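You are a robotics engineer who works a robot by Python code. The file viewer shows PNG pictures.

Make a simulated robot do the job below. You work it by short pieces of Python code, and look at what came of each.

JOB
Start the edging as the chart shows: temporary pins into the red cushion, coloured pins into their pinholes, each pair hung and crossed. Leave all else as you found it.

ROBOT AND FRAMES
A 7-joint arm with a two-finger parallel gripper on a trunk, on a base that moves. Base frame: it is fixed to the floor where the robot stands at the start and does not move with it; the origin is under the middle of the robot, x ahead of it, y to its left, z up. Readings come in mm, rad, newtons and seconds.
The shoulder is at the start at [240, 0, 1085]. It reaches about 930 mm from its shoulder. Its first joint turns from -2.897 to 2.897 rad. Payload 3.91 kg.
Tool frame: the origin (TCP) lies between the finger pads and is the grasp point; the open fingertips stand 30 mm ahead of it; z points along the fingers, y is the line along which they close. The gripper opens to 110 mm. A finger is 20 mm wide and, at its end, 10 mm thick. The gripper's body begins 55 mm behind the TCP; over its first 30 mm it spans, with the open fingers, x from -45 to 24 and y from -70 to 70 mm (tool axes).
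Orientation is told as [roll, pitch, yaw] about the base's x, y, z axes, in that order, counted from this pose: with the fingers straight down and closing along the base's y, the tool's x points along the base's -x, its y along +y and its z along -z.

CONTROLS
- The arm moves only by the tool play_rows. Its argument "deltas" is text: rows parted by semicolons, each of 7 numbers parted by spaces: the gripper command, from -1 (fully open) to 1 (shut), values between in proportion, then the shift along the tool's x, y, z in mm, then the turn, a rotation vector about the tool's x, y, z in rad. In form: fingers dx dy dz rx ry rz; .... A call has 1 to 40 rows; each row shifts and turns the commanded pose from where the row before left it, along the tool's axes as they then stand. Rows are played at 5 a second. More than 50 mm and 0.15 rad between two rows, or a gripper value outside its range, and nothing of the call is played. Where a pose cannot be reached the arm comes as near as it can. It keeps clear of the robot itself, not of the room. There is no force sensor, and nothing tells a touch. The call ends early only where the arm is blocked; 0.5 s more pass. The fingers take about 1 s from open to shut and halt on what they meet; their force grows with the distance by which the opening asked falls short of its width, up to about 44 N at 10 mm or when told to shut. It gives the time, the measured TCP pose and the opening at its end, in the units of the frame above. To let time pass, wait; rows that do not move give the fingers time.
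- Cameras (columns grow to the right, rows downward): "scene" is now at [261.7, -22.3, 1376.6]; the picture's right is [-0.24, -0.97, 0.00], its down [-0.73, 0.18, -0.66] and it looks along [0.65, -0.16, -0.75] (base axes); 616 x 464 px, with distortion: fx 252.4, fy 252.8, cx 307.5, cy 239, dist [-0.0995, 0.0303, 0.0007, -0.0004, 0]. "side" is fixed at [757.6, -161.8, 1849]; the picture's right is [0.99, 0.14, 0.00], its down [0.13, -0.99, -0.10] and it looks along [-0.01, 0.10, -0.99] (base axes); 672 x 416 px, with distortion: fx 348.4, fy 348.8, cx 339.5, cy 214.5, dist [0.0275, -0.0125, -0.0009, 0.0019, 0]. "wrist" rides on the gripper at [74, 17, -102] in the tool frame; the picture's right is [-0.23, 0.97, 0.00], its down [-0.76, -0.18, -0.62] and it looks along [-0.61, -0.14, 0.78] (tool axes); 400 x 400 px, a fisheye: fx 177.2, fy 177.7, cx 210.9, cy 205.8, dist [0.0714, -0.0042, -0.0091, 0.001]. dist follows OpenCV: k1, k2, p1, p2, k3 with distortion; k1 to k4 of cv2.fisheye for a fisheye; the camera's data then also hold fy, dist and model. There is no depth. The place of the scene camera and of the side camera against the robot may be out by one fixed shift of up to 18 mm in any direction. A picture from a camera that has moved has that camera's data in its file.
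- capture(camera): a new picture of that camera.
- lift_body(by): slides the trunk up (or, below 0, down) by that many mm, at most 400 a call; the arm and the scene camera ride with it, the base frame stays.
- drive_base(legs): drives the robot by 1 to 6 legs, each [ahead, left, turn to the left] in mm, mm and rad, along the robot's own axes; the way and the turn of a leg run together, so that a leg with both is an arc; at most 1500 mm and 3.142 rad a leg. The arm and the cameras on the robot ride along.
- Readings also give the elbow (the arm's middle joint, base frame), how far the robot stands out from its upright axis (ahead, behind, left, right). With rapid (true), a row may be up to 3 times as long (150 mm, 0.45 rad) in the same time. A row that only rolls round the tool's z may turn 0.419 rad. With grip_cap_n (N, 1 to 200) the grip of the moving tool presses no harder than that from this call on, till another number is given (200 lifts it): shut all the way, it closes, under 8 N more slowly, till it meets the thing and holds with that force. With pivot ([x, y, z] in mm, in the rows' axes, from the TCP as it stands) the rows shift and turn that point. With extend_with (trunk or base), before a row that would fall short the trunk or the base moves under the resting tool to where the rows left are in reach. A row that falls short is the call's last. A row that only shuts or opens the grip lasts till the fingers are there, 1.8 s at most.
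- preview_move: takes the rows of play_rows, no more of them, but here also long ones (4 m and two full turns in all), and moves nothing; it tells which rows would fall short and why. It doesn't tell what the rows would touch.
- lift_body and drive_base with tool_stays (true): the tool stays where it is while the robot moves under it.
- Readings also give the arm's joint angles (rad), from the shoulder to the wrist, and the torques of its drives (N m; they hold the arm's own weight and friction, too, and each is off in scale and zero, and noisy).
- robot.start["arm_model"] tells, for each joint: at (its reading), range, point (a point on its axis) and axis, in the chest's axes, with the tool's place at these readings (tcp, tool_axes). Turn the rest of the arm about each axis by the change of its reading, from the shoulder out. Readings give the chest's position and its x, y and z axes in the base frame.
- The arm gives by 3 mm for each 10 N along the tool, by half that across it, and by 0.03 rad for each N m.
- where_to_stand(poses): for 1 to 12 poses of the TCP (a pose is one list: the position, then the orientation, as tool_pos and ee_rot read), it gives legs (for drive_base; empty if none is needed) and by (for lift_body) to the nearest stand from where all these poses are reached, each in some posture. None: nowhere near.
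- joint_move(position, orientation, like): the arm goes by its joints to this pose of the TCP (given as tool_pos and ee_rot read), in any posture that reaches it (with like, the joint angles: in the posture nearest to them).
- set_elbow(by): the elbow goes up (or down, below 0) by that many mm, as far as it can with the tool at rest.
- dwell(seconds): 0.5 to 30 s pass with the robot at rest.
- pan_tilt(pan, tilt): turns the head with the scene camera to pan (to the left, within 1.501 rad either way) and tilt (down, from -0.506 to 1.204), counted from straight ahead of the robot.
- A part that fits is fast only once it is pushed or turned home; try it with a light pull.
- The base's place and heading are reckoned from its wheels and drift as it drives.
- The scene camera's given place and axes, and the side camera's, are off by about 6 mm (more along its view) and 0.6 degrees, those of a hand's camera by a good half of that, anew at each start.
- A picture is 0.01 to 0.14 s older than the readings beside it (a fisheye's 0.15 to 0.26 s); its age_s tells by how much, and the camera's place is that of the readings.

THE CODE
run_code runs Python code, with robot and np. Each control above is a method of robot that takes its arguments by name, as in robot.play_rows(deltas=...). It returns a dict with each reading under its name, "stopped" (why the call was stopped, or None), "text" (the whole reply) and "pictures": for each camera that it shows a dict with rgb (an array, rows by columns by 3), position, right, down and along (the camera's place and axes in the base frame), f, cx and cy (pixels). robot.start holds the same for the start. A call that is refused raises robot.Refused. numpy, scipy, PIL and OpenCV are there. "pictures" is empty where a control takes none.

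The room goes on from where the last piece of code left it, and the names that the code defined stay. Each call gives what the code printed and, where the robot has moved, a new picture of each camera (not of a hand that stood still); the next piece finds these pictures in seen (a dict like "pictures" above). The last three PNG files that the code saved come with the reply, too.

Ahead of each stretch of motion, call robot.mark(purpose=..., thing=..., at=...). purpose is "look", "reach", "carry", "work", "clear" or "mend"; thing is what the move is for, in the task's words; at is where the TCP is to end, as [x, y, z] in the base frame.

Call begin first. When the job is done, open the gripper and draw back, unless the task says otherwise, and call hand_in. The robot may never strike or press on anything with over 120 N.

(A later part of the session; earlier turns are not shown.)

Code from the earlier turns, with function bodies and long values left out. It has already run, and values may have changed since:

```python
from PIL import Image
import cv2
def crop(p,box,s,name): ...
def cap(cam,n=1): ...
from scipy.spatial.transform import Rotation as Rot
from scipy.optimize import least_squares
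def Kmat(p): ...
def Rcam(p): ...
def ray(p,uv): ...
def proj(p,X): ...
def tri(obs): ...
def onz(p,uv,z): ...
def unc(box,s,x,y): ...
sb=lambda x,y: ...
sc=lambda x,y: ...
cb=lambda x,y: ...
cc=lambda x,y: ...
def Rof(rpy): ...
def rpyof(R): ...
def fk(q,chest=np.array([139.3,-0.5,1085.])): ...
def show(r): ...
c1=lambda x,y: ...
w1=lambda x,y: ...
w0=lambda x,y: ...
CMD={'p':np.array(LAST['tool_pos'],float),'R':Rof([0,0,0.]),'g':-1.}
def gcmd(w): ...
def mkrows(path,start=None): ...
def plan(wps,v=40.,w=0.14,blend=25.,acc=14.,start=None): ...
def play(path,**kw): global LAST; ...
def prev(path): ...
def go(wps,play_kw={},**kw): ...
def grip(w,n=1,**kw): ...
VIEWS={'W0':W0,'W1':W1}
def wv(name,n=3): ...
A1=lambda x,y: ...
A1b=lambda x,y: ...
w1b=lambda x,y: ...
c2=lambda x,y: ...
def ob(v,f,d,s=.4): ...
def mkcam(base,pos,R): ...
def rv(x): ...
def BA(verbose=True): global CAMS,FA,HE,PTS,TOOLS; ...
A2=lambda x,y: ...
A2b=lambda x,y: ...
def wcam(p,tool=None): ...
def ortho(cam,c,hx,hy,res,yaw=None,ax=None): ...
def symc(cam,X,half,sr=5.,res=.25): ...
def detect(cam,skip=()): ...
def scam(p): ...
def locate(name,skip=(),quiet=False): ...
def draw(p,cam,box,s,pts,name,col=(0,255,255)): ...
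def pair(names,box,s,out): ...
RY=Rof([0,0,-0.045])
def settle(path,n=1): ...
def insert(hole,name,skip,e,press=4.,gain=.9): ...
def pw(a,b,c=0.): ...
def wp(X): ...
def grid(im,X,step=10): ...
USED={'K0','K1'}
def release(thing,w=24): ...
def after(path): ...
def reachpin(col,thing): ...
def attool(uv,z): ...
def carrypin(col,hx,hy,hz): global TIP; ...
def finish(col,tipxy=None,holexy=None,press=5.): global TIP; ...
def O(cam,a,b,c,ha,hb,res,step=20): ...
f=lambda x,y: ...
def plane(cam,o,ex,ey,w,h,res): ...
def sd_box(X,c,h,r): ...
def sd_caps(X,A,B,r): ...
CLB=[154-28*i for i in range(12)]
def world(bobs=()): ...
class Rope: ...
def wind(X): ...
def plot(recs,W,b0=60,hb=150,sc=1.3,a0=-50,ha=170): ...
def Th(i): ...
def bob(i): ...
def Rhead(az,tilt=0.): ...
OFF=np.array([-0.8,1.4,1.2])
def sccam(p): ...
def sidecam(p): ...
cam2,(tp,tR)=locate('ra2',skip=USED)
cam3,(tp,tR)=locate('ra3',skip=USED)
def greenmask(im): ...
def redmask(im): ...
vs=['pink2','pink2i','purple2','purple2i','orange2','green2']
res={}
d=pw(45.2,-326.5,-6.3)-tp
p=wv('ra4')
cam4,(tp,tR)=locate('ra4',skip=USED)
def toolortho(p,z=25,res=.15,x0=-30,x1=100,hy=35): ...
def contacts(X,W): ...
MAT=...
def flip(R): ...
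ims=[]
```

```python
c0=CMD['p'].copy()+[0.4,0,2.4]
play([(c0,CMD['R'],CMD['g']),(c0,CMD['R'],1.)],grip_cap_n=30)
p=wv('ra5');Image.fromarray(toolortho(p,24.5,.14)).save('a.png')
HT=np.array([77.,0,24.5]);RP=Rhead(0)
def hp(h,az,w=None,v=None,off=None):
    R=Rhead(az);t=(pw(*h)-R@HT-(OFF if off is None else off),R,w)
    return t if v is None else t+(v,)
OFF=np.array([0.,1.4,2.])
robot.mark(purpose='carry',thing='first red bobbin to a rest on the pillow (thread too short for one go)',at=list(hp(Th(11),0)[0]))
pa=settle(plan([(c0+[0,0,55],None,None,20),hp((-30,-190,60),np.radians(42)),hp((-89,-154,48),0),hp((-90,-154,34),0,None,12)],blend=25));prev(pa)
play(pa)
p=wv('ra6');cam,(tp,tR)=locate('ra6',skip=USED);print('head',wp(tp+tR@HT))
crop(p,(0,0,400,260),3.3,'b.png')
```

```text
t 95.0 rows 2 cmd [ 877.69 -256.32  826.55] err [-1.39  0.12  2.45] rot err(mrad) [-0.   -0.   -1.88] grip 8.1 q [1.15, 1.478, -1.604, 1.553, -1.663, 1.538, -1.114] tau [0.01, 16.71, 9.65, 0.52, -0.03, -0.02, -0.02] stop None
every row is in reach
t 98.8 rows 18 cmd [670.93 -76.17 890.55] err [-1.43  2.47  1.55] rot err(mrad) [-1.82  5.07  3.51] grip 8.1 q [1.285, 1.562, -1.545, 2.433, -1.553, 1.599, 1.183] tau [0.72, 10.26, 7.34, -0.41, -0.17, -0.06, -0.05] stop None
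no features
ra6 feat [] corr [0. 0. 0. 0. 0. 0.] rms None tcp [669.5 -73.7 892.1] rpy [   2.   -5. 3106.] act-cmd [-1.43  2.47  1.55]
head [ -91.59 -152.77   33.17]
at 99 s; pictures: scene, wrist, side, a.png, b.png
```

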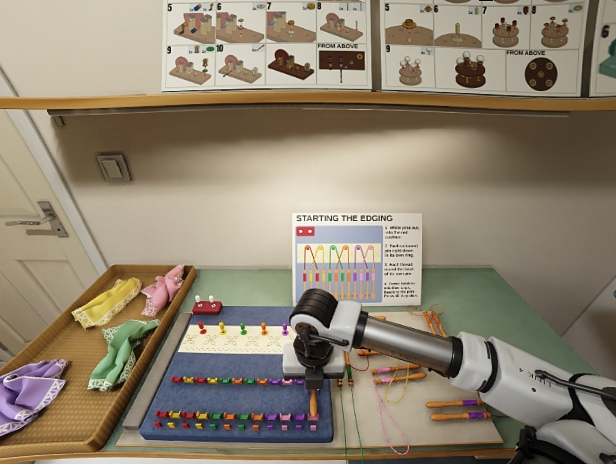

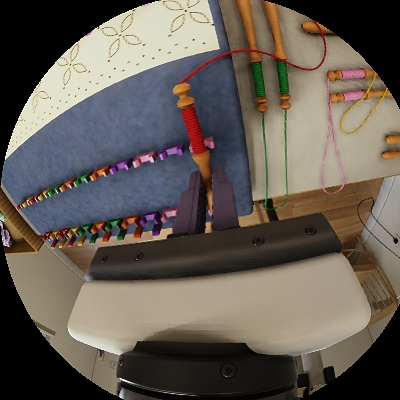

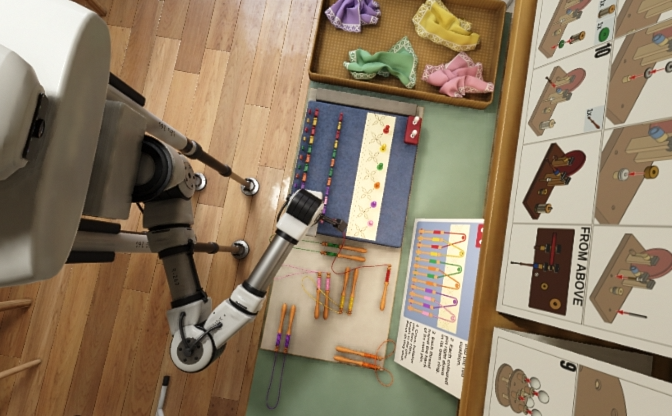

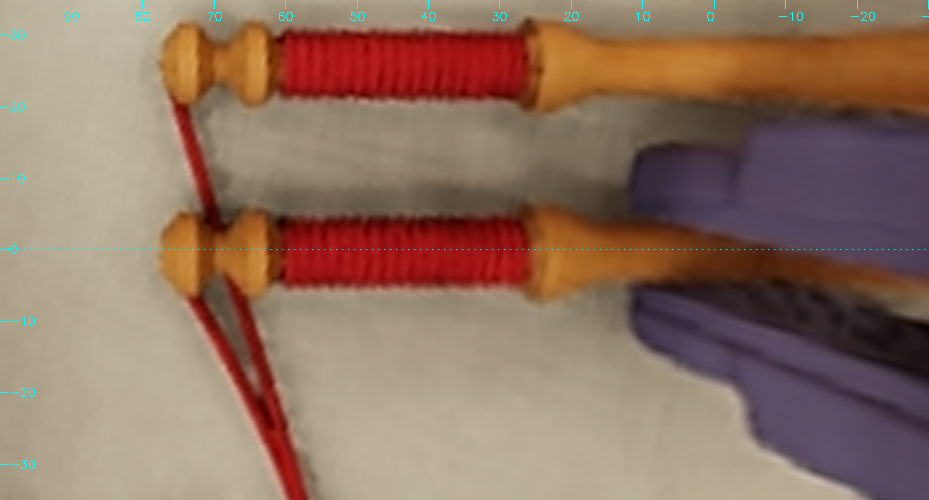

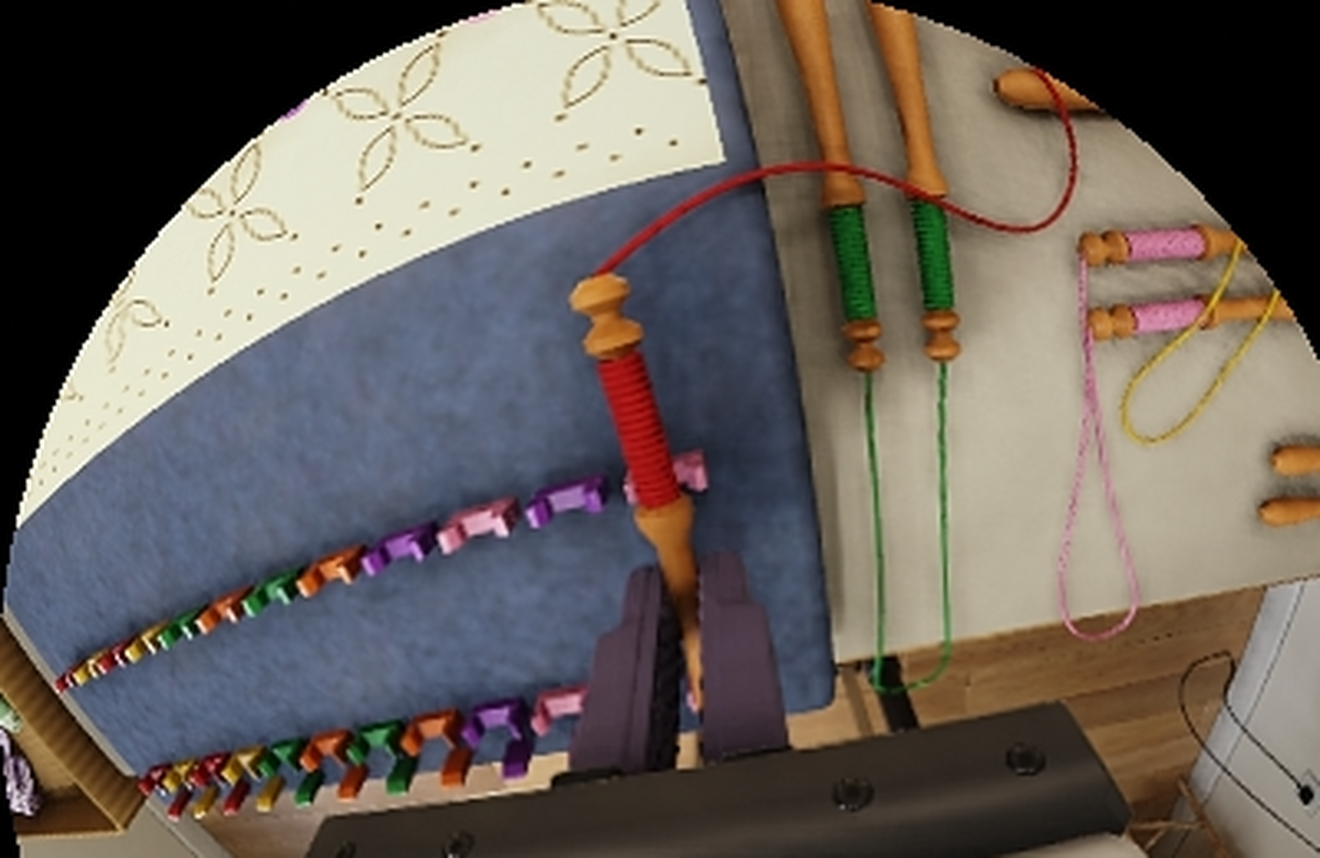

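```python
RES=.25
def vmask(cam,X):
    uv=proj(cam,X.reshape(-1,3)).reshape(*X.shape[:2],2)
    return (np.hypot(uv[...,0]-210.9,uv[...,1]-205.8)<198)&(uv[...,1]<250-(uv[...,0]-90)*.16-10)&(uv[...,0]<398)&(uv[...,1]>1)&~((uv[...,1]>160)&(np.abs(uv[...,0]-210)<62)),uv
acc=0;ws=0
for n in ['a1','a2','a4','a5','b1','b3','b3i','pink2','pink2i','purple2','purple2i','orange2','orange2i','green2','green2i','yellow2','yellow2i','red2','red2i','green1']:
    c=CAMS[n] if n in CAMS else VIEWS[n]['cam']
    im,XM=ortho(c,pw(-35,0,0),45,200,RES);m,uv=vmask(c,XM);dist=np.linalg.norm(XM-c['position'],axis=2)
    g=im.astype(np.float32).mean(2);g=g/np.median(g[m&(np.abs(wp(XM.reshape(-1,3))[:,0].reshape(m.shape)+35)<20)])
    w=cv2.GaussianBlur(cv2.erode(m.astype(np.float32),np.ones((31,31))),(0,0),6)*(150/dist)**8
    acc=acc+g*w;ws=ws+w
MOS=(acc/np.maximum(ws,1e-9)).astype(np.float32);MOSX=XM
im,X=ortho(cam,pw(-35,0,0),45,200,RES)
out=np.vstack([np.repeat(np.clip(MOS*220,0,255).astype(np.uint8)[...,None],3,2),im]);Image.fromarray(grid(out,X,20)).save('a.png')
Image.fromarray(O(cam,-170,-110,5,85,100,.16,10)).save('b.png')
```

```text
at 99 s; pictures: a.png, b.png
```

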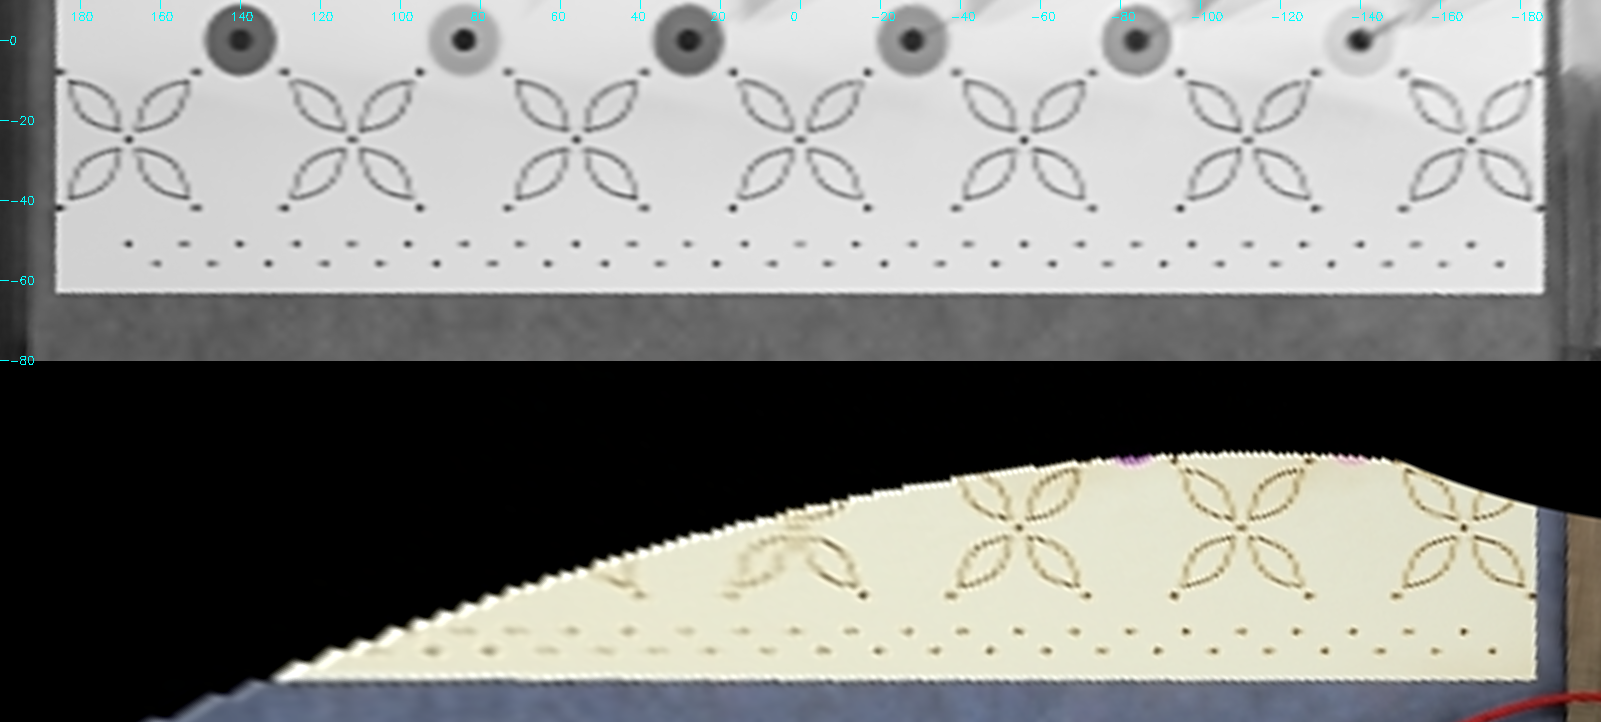

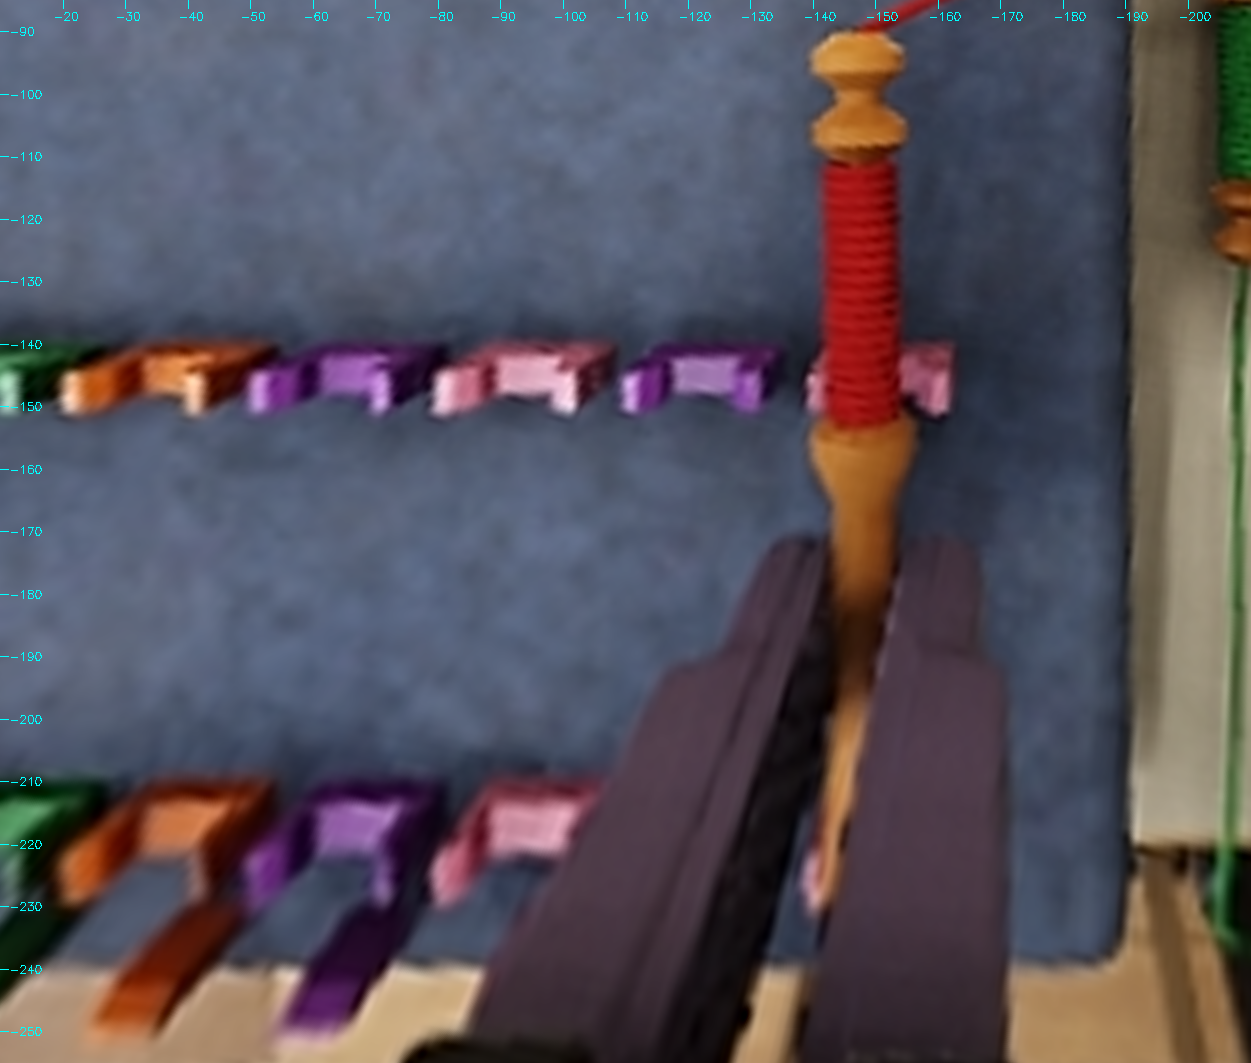

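```python
def hpf(g): return g-cv2.GaussianBlur(g,(0,0),8)
MOSH=hpf(cv2.GaussianBlur(MOS,(0,0),1.2))
TOFF=np.array([3.25,0.85,0])   # tool-frame offset of the real hand from the read one
def corr_tool(tp,tR): return tp+tR@TOFF-RY@TOFF,tR
def matches(cam,sr):
    im,X=ortho(cam,pw(-35,0,0),45,200,RES);m,uv=vmask(cam,X);f=im.astype(np.float32)
    g=f.mean(2);paper=(g>0.6*np.percentile(g[m],80)) if m.any() else m
    G=hpf(cv2.GaussianBlur(g,(0,0),1.2));out=[];n=int(sr/RES)
    for (a,ha,hb) in ((-25,9,15),(-36,9,15),(-50,10,15)):
        for b in (np.arange(168,-169,-56) if a!=-50 else np.arange(168,-169,-28)):
            i=int((10-a)/RES);j=int((200-b)/RES);hi=int(ha/RES);hj=int(hb/RES)
            if j-hj-n<0 or j+hj+n>=G.shape[1]: continue
            if m[i-hi:i+hi,j-hj:j+hj].mean()<1: continue
            T=MOSH[i-hi:i+hi+1,j-hj:j+hj+1];r=cv2.matchTemplate(G[i-hi-n:i+hi+n+1,j-hj-n:j+hj+n+1],T,cv2.TM_CCOEFF_NORMED)
            u,v=np.unravel_index(r.argmax(),r.shape)
            if r[u,v]<.55 or not(0<u<2*n and 0<v<2*n): continue
            du=.5*(r[u-1,v]-r[u+1,v])/(r[u-1,v]-2*r[u,v]+r[u+1,v]);dv=.5*(r[u,v-1]-r[u,v+1])/(r[u,v-1]-2*r[u,v]+r[u,v+1])
            Y=X[i,j]+(X[1,0]-X[0,0])*(u+du-n)+(X[0,1]-X[0,0])*(v+dv-n)
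            out.append((MOSX[i,j],proj(cam,Y),r[u,v]))
    return out
def loc(name,quiet=False):
    p=VIEWS[name];tp0,tR0=corr_tool(*p['tool']);x=np.zeros(6);M=[];rms=None
    for sr in (5.5,2.):
        M=matches(wcam(p,(tp0+x[:3],rv(x[3:]/1000)@tR0)),sr)
        if len(M)<3: break
        X=np.array([m[0] for m in M]);uv=np.array([m[1] for m in M])
        f=lambda x:np.r_[((proj(wcam(p,(tp0+x[:3],rv(x[3:]/1000)@tR0)),X)-uv)/.15).ravel(),x[:3]/2,x[3:]/2.5]
        s=least_squares(f,x,loss='soft_l1');x=s.x;rms=round(float(np.sqrt((s.fun[:-6]**2).mean())*.15),2)
    tool=(tp0+x[:3],rv(x[3:]/1000)@tR0);p['fit']=tool;p['cam']=wcam(p,tool)
    if not quiet: print(name,'n',len(M),'corr',x,'rms',rms,'tcp(pillow)',wp(tool[0]),'rot-cmd',Rot.from_matrix(tool[1]@p['cmd'][1].T).as_rotvec()*1000,'act-cmd',tool[0]-p['cmd'][0])
    return p['cam'],tool
cam,(tp,tR)=loc('ra6');print('head',wp(tp+tR@HT),'tail',wp(tp+tR@(HT-[135,0,0])))
Image.fromarray(O(cam,-160,-110,5,85,100,.16,10)).save('b.png')
Image.fromarray(toolortho(VIEWS['ra6'],24.5,.14)).save('a.png')
C=cap('scene',4);crop(C,(280,370,345,445),12,'c.png')
```

```text
ra6 n 8 corr [-0.15 -0.12  0.62  0.54 -0.1  -0.34] rms 0.03 tcp(pillow) [-162.11 -154.83   58.65] rot-cmd [-1.28  4.97  3.17] act-cmd [4.85 0.38 2.15]
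head [ -85.23 -154.62   33.77] tail [-220.23 -155.05   34.44]
at 99 s; pictures: b.png, a.png, c.png
```

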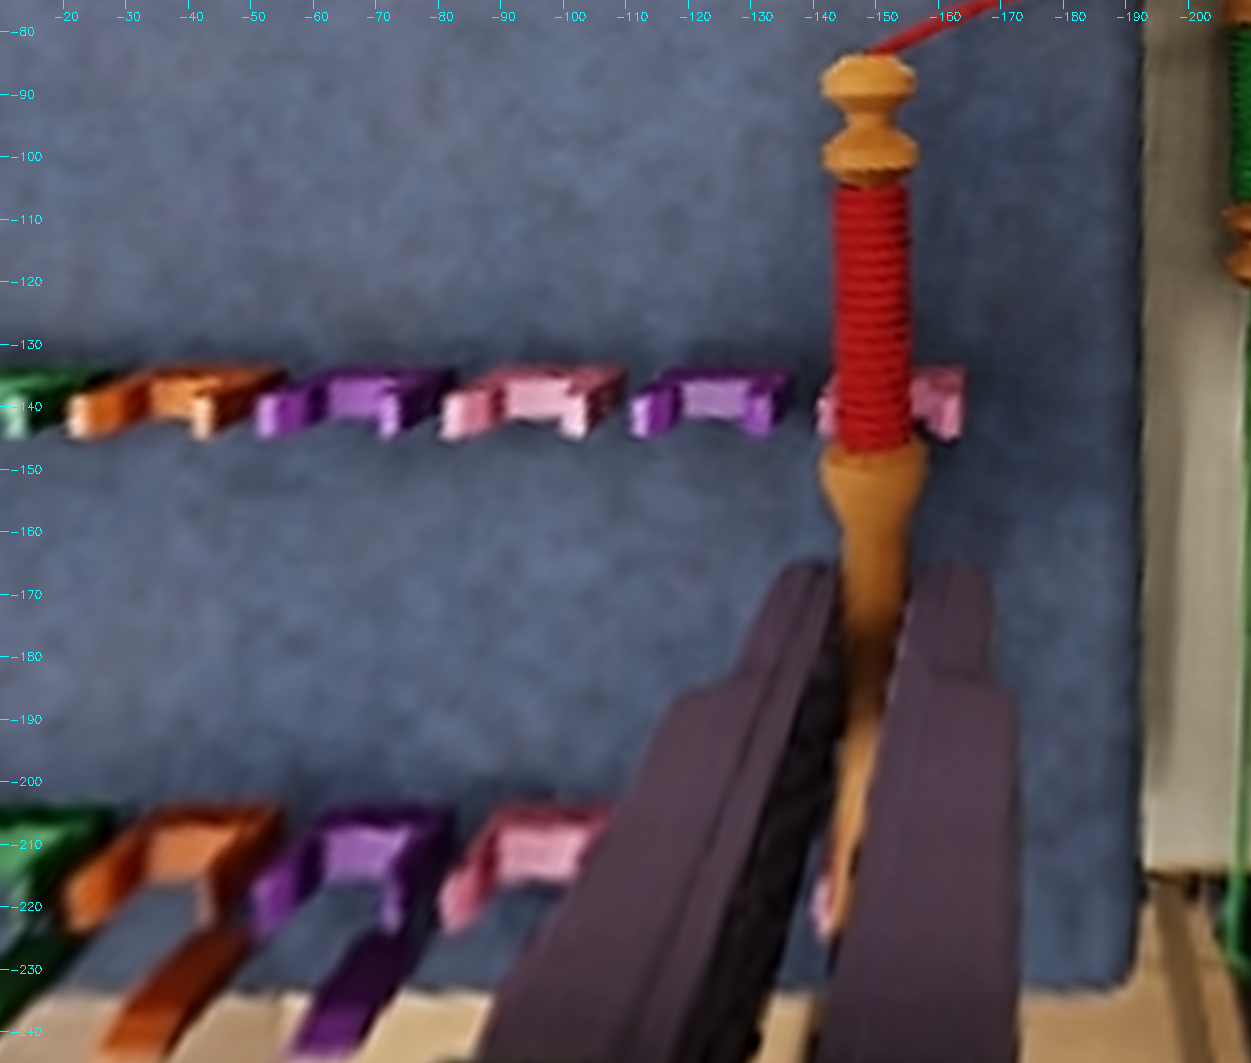

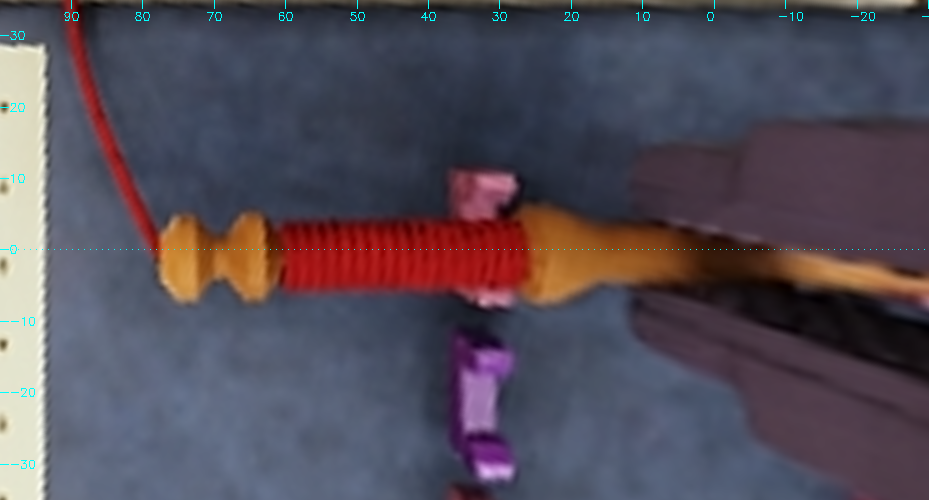

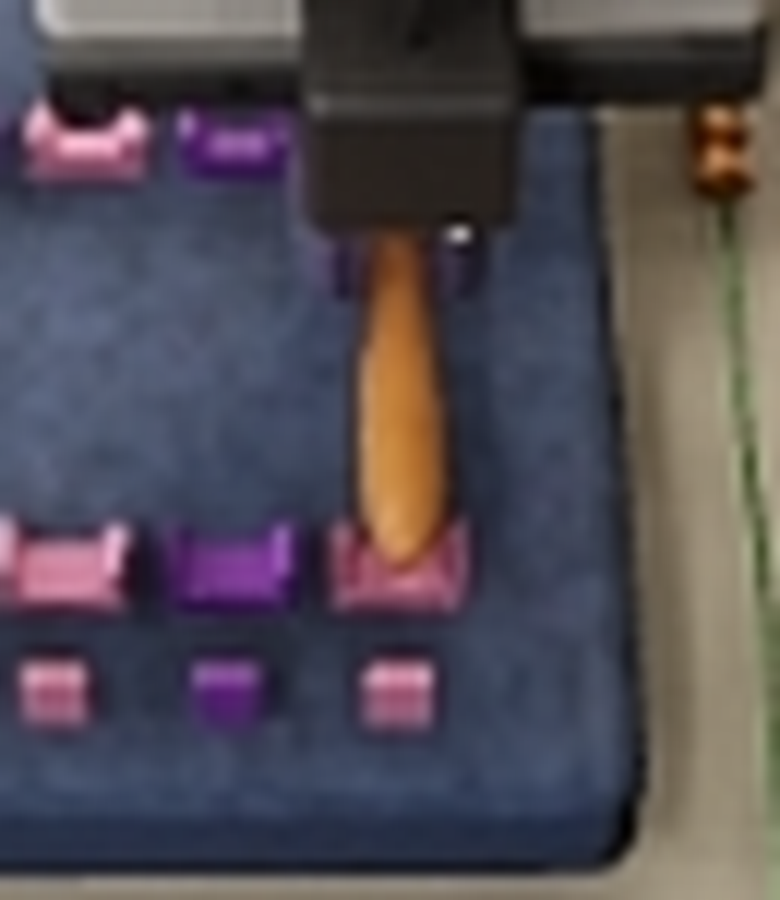

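```python
HT=np.array([77.5,-1.0,24.5]);HA=-92.2
def Th(i): return np.array([HA,CLB[i],11])
d=pw(HA,CLB[11],13)-(tp+tR@HT);c0=CMD['p'].copy();print(d)
play(settle(plan([(c0+d*[1,1,.35],None,None,10),(c0+d,None,None,6)],blend=3)))
p=wv('ra7');cam,(tp,tR)=loc('ra7');print('head',wp(tp+tR@HT))
Image.fromarray(toolortho(VIEWS['ra7'],24.5,.14)).save('a.png')
C=cap('scene',4);crop(C,(280,370,345,445),12,'c.png')
```

```text
[ -7.47  -0.09 -20.77]
t 100.0 rows 5 cmd [663.45 -76.26 869.78] err [-1.05  2.56  5.12] rot err(mrad) [0.18 4.99 3.5 ] grip 8.1 q [1.299, 1.543, -1.599, 2.452, -1.606, 1.576, 1.187] tau [1.3, 10.28, 4.44, -1.16, -0.85, 0.67, -0.03] stop None
ra7 n 2 corr [0. 0. 0. 0. 0. 0.] rms None tcp(pillow) [-169.06 -154.98   40.83] rot-cmd [0.18 4.99 3.5 ] act-cmd [5.37 0.6  5.1 ]
head [ -91.69 -153.7    15.95]
at 100 s; pictures: scene, wrist, side, a.png, c.png
```

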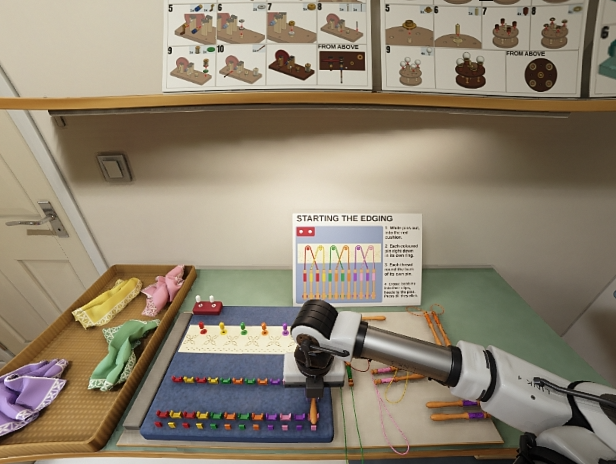

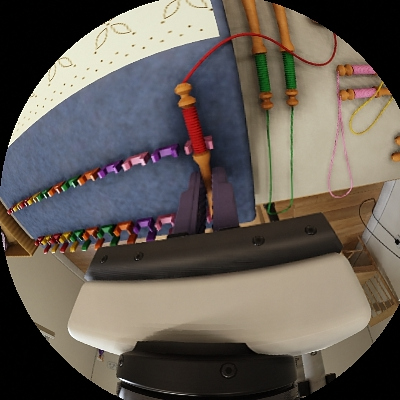

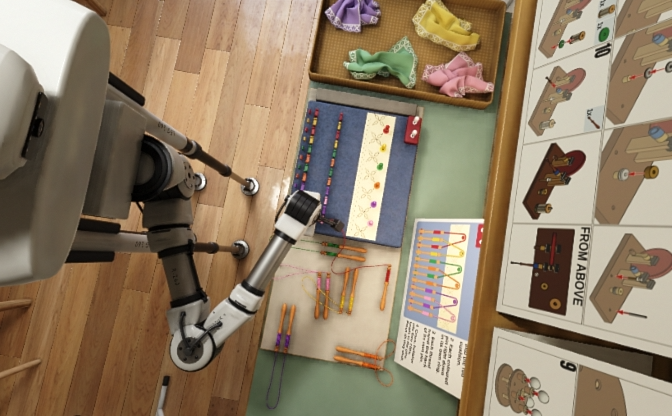

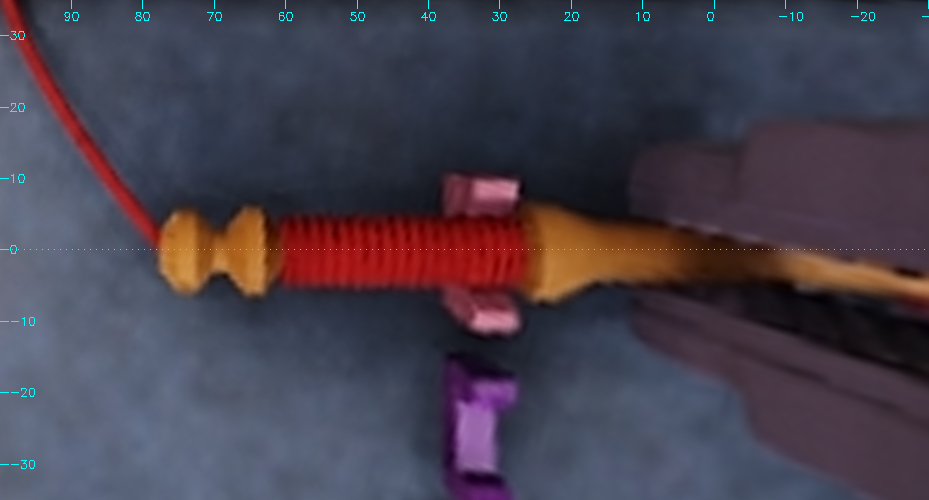

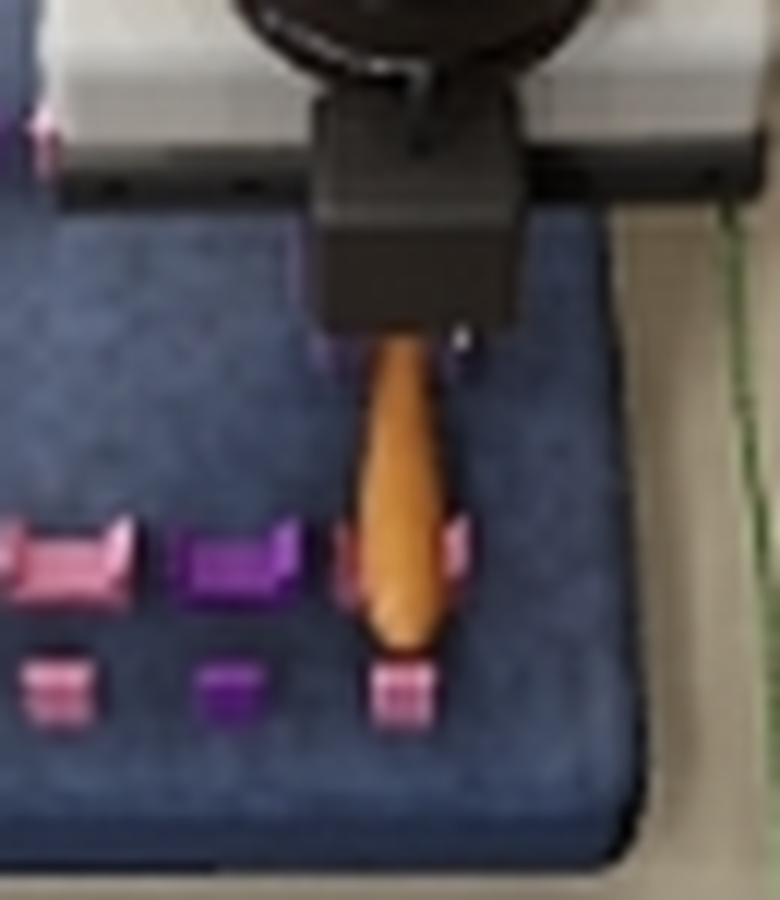

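```python
c0=CMD['p'].copy();robot.mark(purpose='clear',thing='first red bobbin at its rest',at=list(c0+[0,0,30]))
play([(c0+[0,0,2.5],CMD['R'],gcmd(17)),(c0+[0,0,3],CMD['R'],gcmd(17)),(c0+[0,0,8],CMD['R'],gcmd(17)),(c0+[0,0,22],CMD['R'],gcmd(17))])
p=wv('ra8');cam,(tp,tR)=loc('ra8')
Image.fromarray(np.hstack([O(c,-155,-150,15,80,25,.16,10) for c in (VIEWS['ra7']['cam'],cam)])).save('a.png')
C=cap('scene',4);crop(C,(280,370,345,445),12,'c.png')
```

```text
t 101.1 rows 4 cmd [663.45 -76.26 891.78] err [-1.45  0.86  3.02] rot err(mrad) [0.11 3.   3.5 ] grip 17.0 q [1.3, 1.567, -1.539, 2.454, -1.545, 1.595, 1.185] tau [0.27, 10.35, 7.33, -0.32, -0.05, 0.03, -0.05] stop None
ra8 n 5 corr [ 0.67  1.26 -3.22 -0.02  0.26 -0.28] rms 0.01 tcp(pillow) [-168.78 -155.41   57.52] rot-cmd [0.09 3.26 3.22] act-cmd [ 5.64  0.16 -0.21]
at 101 s; pictures: scene, wrist, side, a.png, c.png
```

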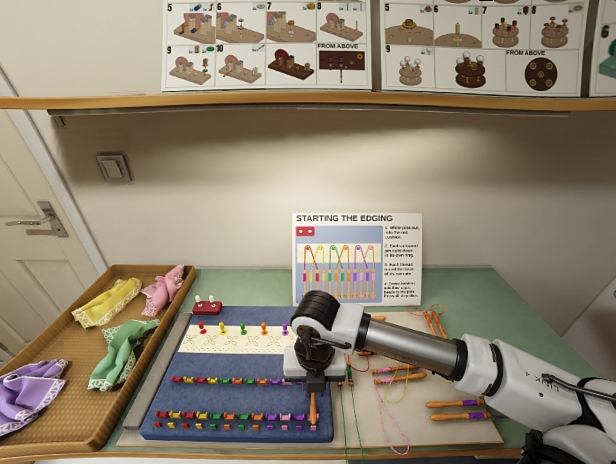

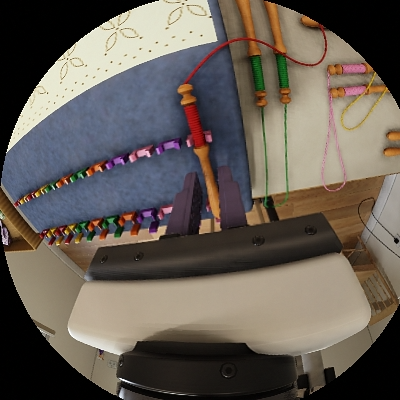

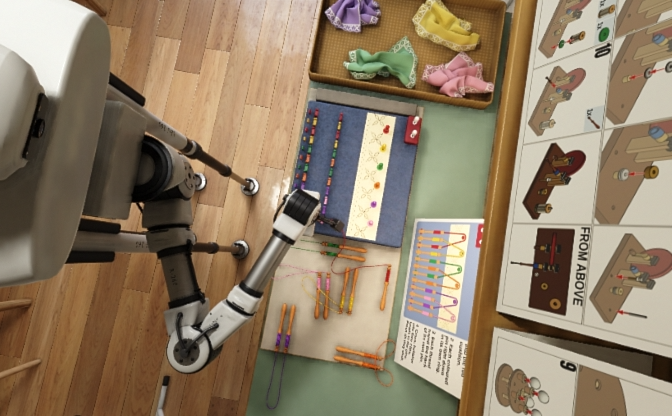

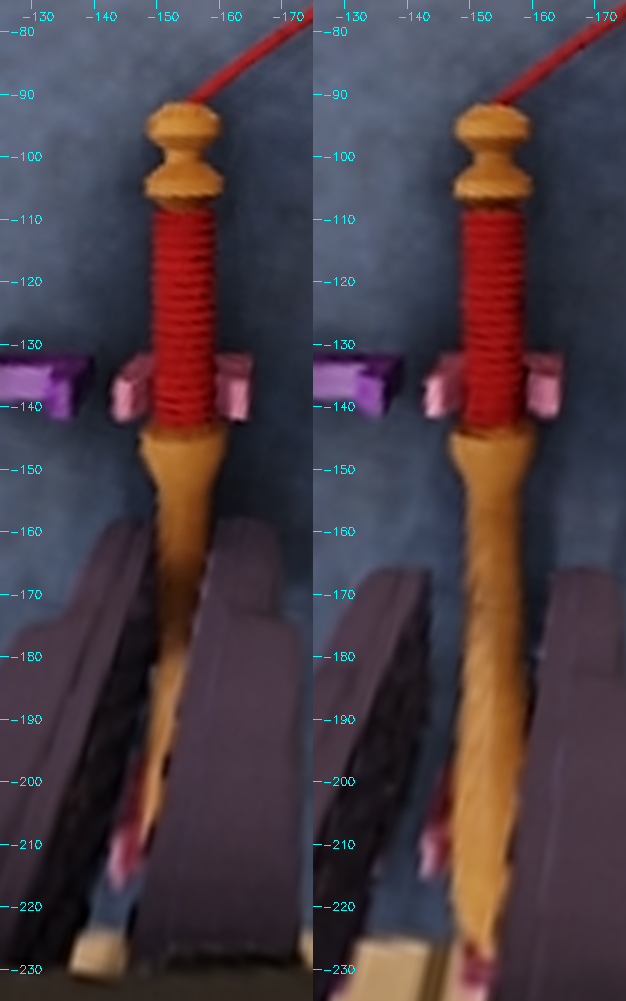

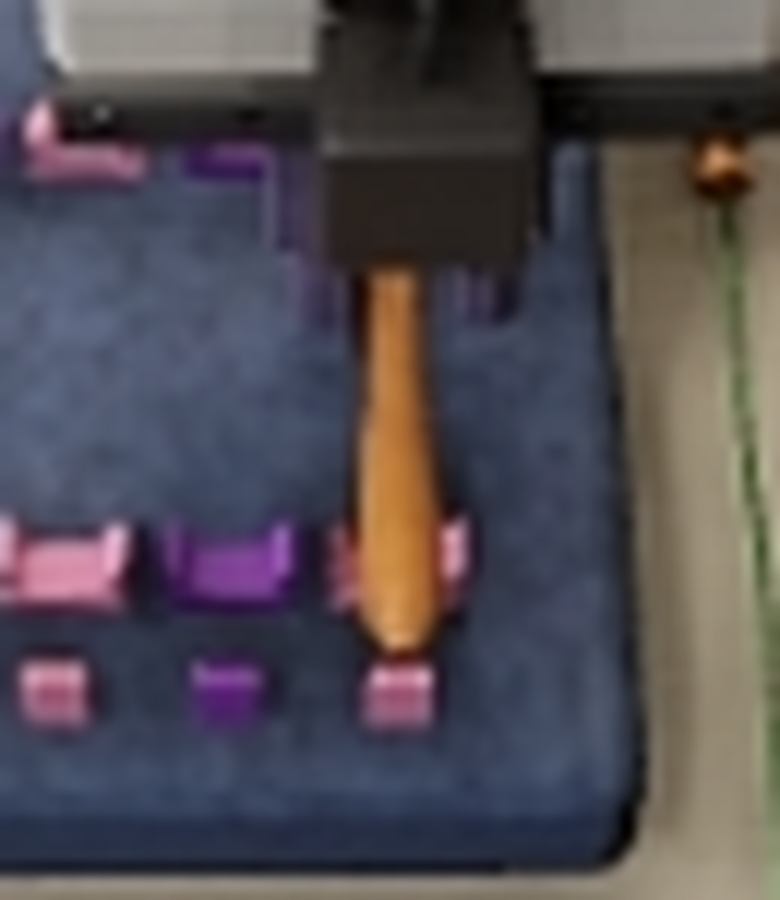

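```python
azR=np.radians(89.0);gR=np.array([877.69,-256.32,826.55])+Rhead(azR)[:,1]*26.4
robot.mark(purpose='reach',thing='second red bobbin',at=list(gR))
c0=CMD['p'].copy()
play(settle(plan([(c0+[0,0,25],None,None,25),(gR+[-25,12,80],Rhead(azR-.15),17),(gR+[0,0,40],Rhead(azR),17,25),(gR+[0,0,16],None,17,12)],blend=25)))
p=wv('rb1');cam,(tp,tR)=loc('rb1')
Image.fromarray(toolortho(p,24.7+16,.14)).save('a.png')
C=cap('scene',4);crop(C,(270,300,420,450),7,'c.png')
```

```text
t 104.9 rows 18 cmd [ 904.05 -257.81  842.55] err [-2.25 -0.19 -0.95] rot err(mrad) [ 1.28  4.93 -0.65] grip 17.0 q [1.079, 1.494, -1.597, 1.438, -1.642, 1.539, -1.154] tau [0.51, 17.27, 9.53, 0.24, -0.08, -0.1, -0.01] stop None
rb1 n 0 corr [0. 0. 0. 0. 0. 0.] rms None tcp(pillow) [  75.02 -325.7     7.55] rot-cmd [ 1.28  4.93 -0.65] act-cmd [ 2.    2.01 -0.95]
at 105 s; pictures: scene, wrist, side, a.png, c.png
```

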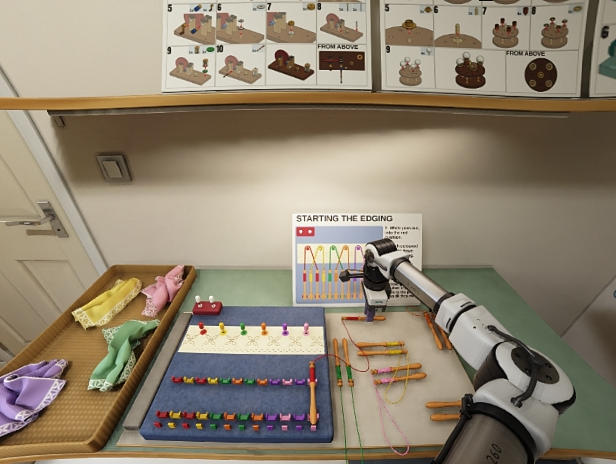

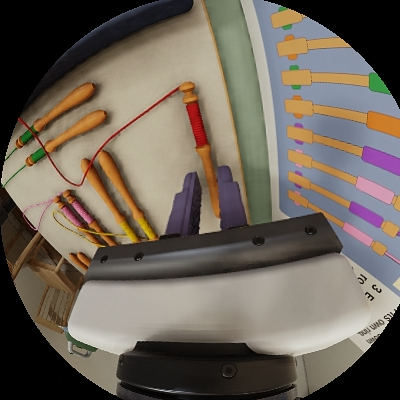

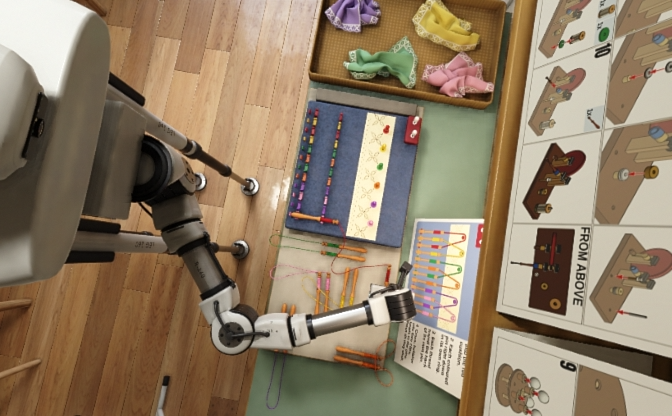

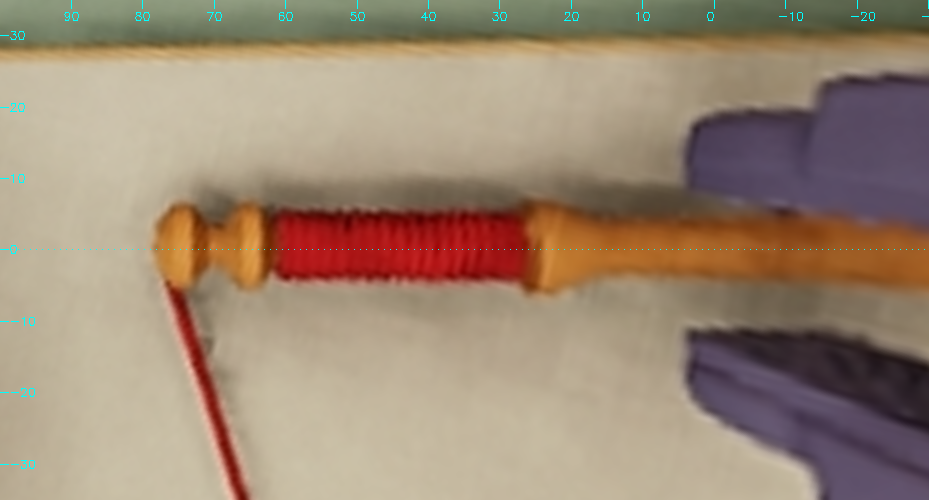

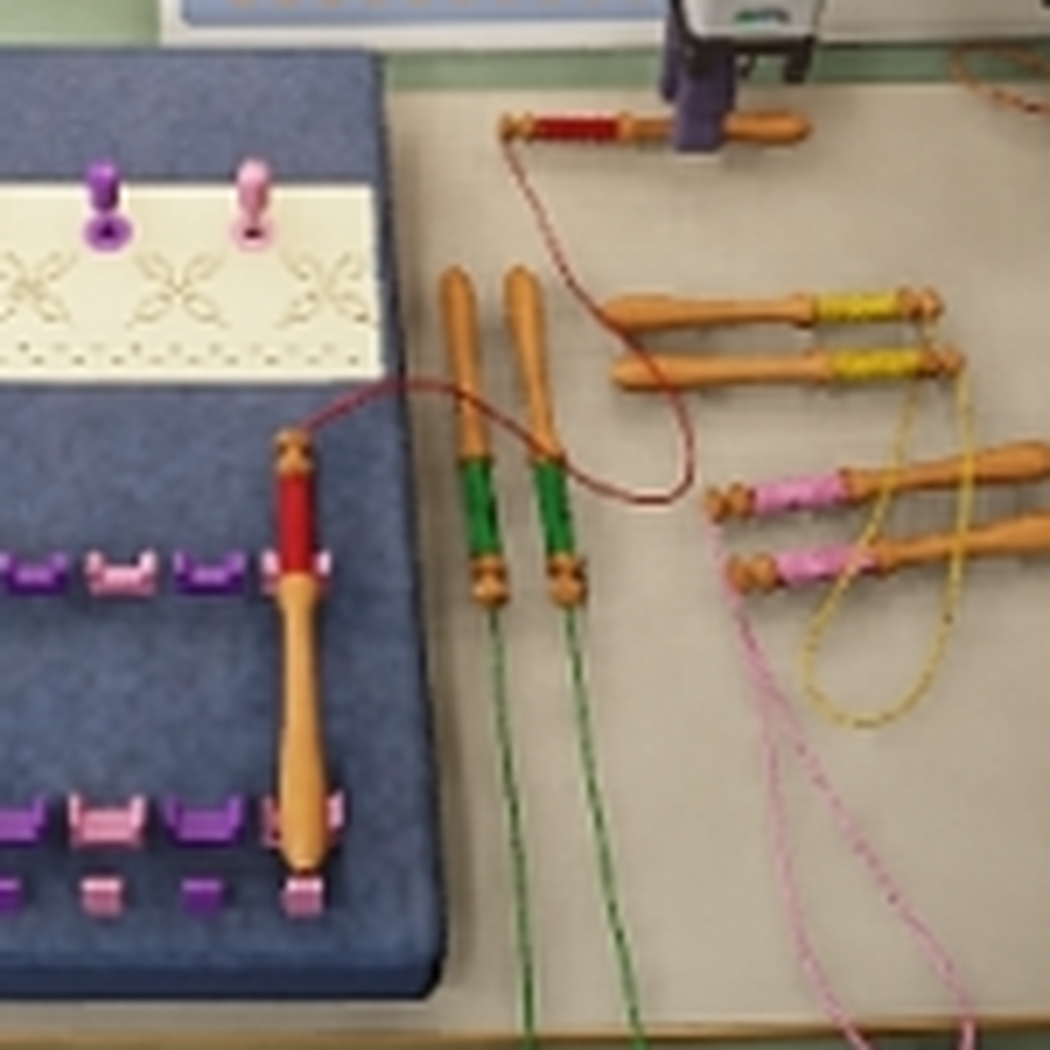

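```python
def pick(dz,dx=0,dy=0,daz=0,name=None,w=None):
    R=rv([0,0,daz])@CMD['R'];c0=CMD['p']+CMD['R']@np.array([dx,dy,0]);c1=c0-[0,0,dz]
    pa=plan([(c0-[0,0,dz*.3],R,w,10),(c1,R,w,8)],blend=3)
    play(pa+[(c1,R,1.)],grip_cap_n=30)
    if name: p=wv(name,2);Image.fromarray(toolortho(p,24.5,.14)).save('a.png')
W=world(list(MAT.values())+[bob(11)])
hpath=[(74,-246,40),(20,-220,110),(-55,-130,140),(-65,0,120),(-75,90,70),(-90,98,46),(HA,98,32)]
for ell,mu in ((18,.7),(28,.7)):
    R=Rope([Th(11),(-68,-185,3),(-68,-205,-8),(-80,-235,-23),(-92,-265,-36),(-80,-290,-36),(-45,-288,-23),(-15,-275,-24),(30,-258,-36),(76,-246,-31)],ell,mu)
    R.move([(76,-246,-31)]+hpath,W);print(wind(R.X),R.X[::8].round().tolist())
pick(13.2,dx=0.8,dy=0.6,name='rb2')
OFF=np.array([5.,0.5,1.5])
robot.mark(purpose='carry',thing='second red bobbin to its red clip',at=list(hp(Th(2),0)[0]+OFF))
c0=CMD['p'].copy();o=np.array([3,1.5,1.])
pa=settle(plan([(c0+[0,0,70],None,None,22),hp(hpath[1],np.radians(62),off=o),hp(hpath[2],np.radians(20),off=o),hp(hpath[3],0),hp(hpath[4],0,None,30),hp(hpath[5],0,None,20),hp(hpath[6],0,None,10)],blend=35));prev(pa)
play(pa)
p=wv('rb3');cam,(tp,tR)=loc('rb3')
Image.fromarray(toolortho(p,24.5,.14)).save('b.png')
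C=cap('scene',4);crop(C,(130,280,360,450),5,'c.png')
```

```text
[0, 0, 0, 0, 0, 0] [[-92.0, -154.0, 11.0], [-71.0, -178.0, 1.0], [-53.0, -145.0, 1.0], [-53.0, -105.0, 1.0], [-56.0, -65.0, 1.0], [-62.0, -25.0, 1.0], [-71.0, 15.0, 1.0], [-81.0, 54.0, 3.0], [-90.0, 88.0, 21.0]]
[0, 0, 0, 0, 0, 0] [[-92.0, -154.0, 11.0], [-65.0, -176.0, 1.0], [-46.0, -145.0, 1.0], [-49.0, -105.0, 1.0], [-55.0, -65.0, 1.0], [-61.0, -25.0, 1.0], [-70.0, 14.0, 1.0], [-80.0, 53.0, 3.0], [-89.0, 87.0, 22.0]]
t 106.5 rows 4 cmd [ 904.69 -257.05  829.35] err [-1.59  0.45  1.65] rot err(mrad) [ 1.28  4.93 -2.65] grip 7.9 q [1.073, 1.482, -1.611, 1.433, -1.655, 1.525, -1.152] tau [0.11, 17.59, 9.7, 0.35, 0.02, 0.0, -0.01] stop None
every row is in reach
t 111.9 rows 25 cmd [673.04 175.65 889.05] err [-0.64  1.65  1.35] rot err(mrad) [-2.96  1.12 -2.5 ] grip 7.9 q [0.461, 1.789, -1.655, 2.189, -1.438, 1.381, 1.745] tau [0.14, 11.77, 8.42, -1.18, -0.12, -0.06, 0.02] stop None
rb3 n 4 corr [ 0.14  0.55 -0.5  -0.06  0.08  0.35] rms 0.01 tcp(pillow) [-168.77   96.76   55.85] rot-cmd [-3.02  1.2  -2.15] act-cmd [5.92 0.22 0.85]
at 112 s; pictures: scene, wrist, side, a.png, b.png, c.png
```

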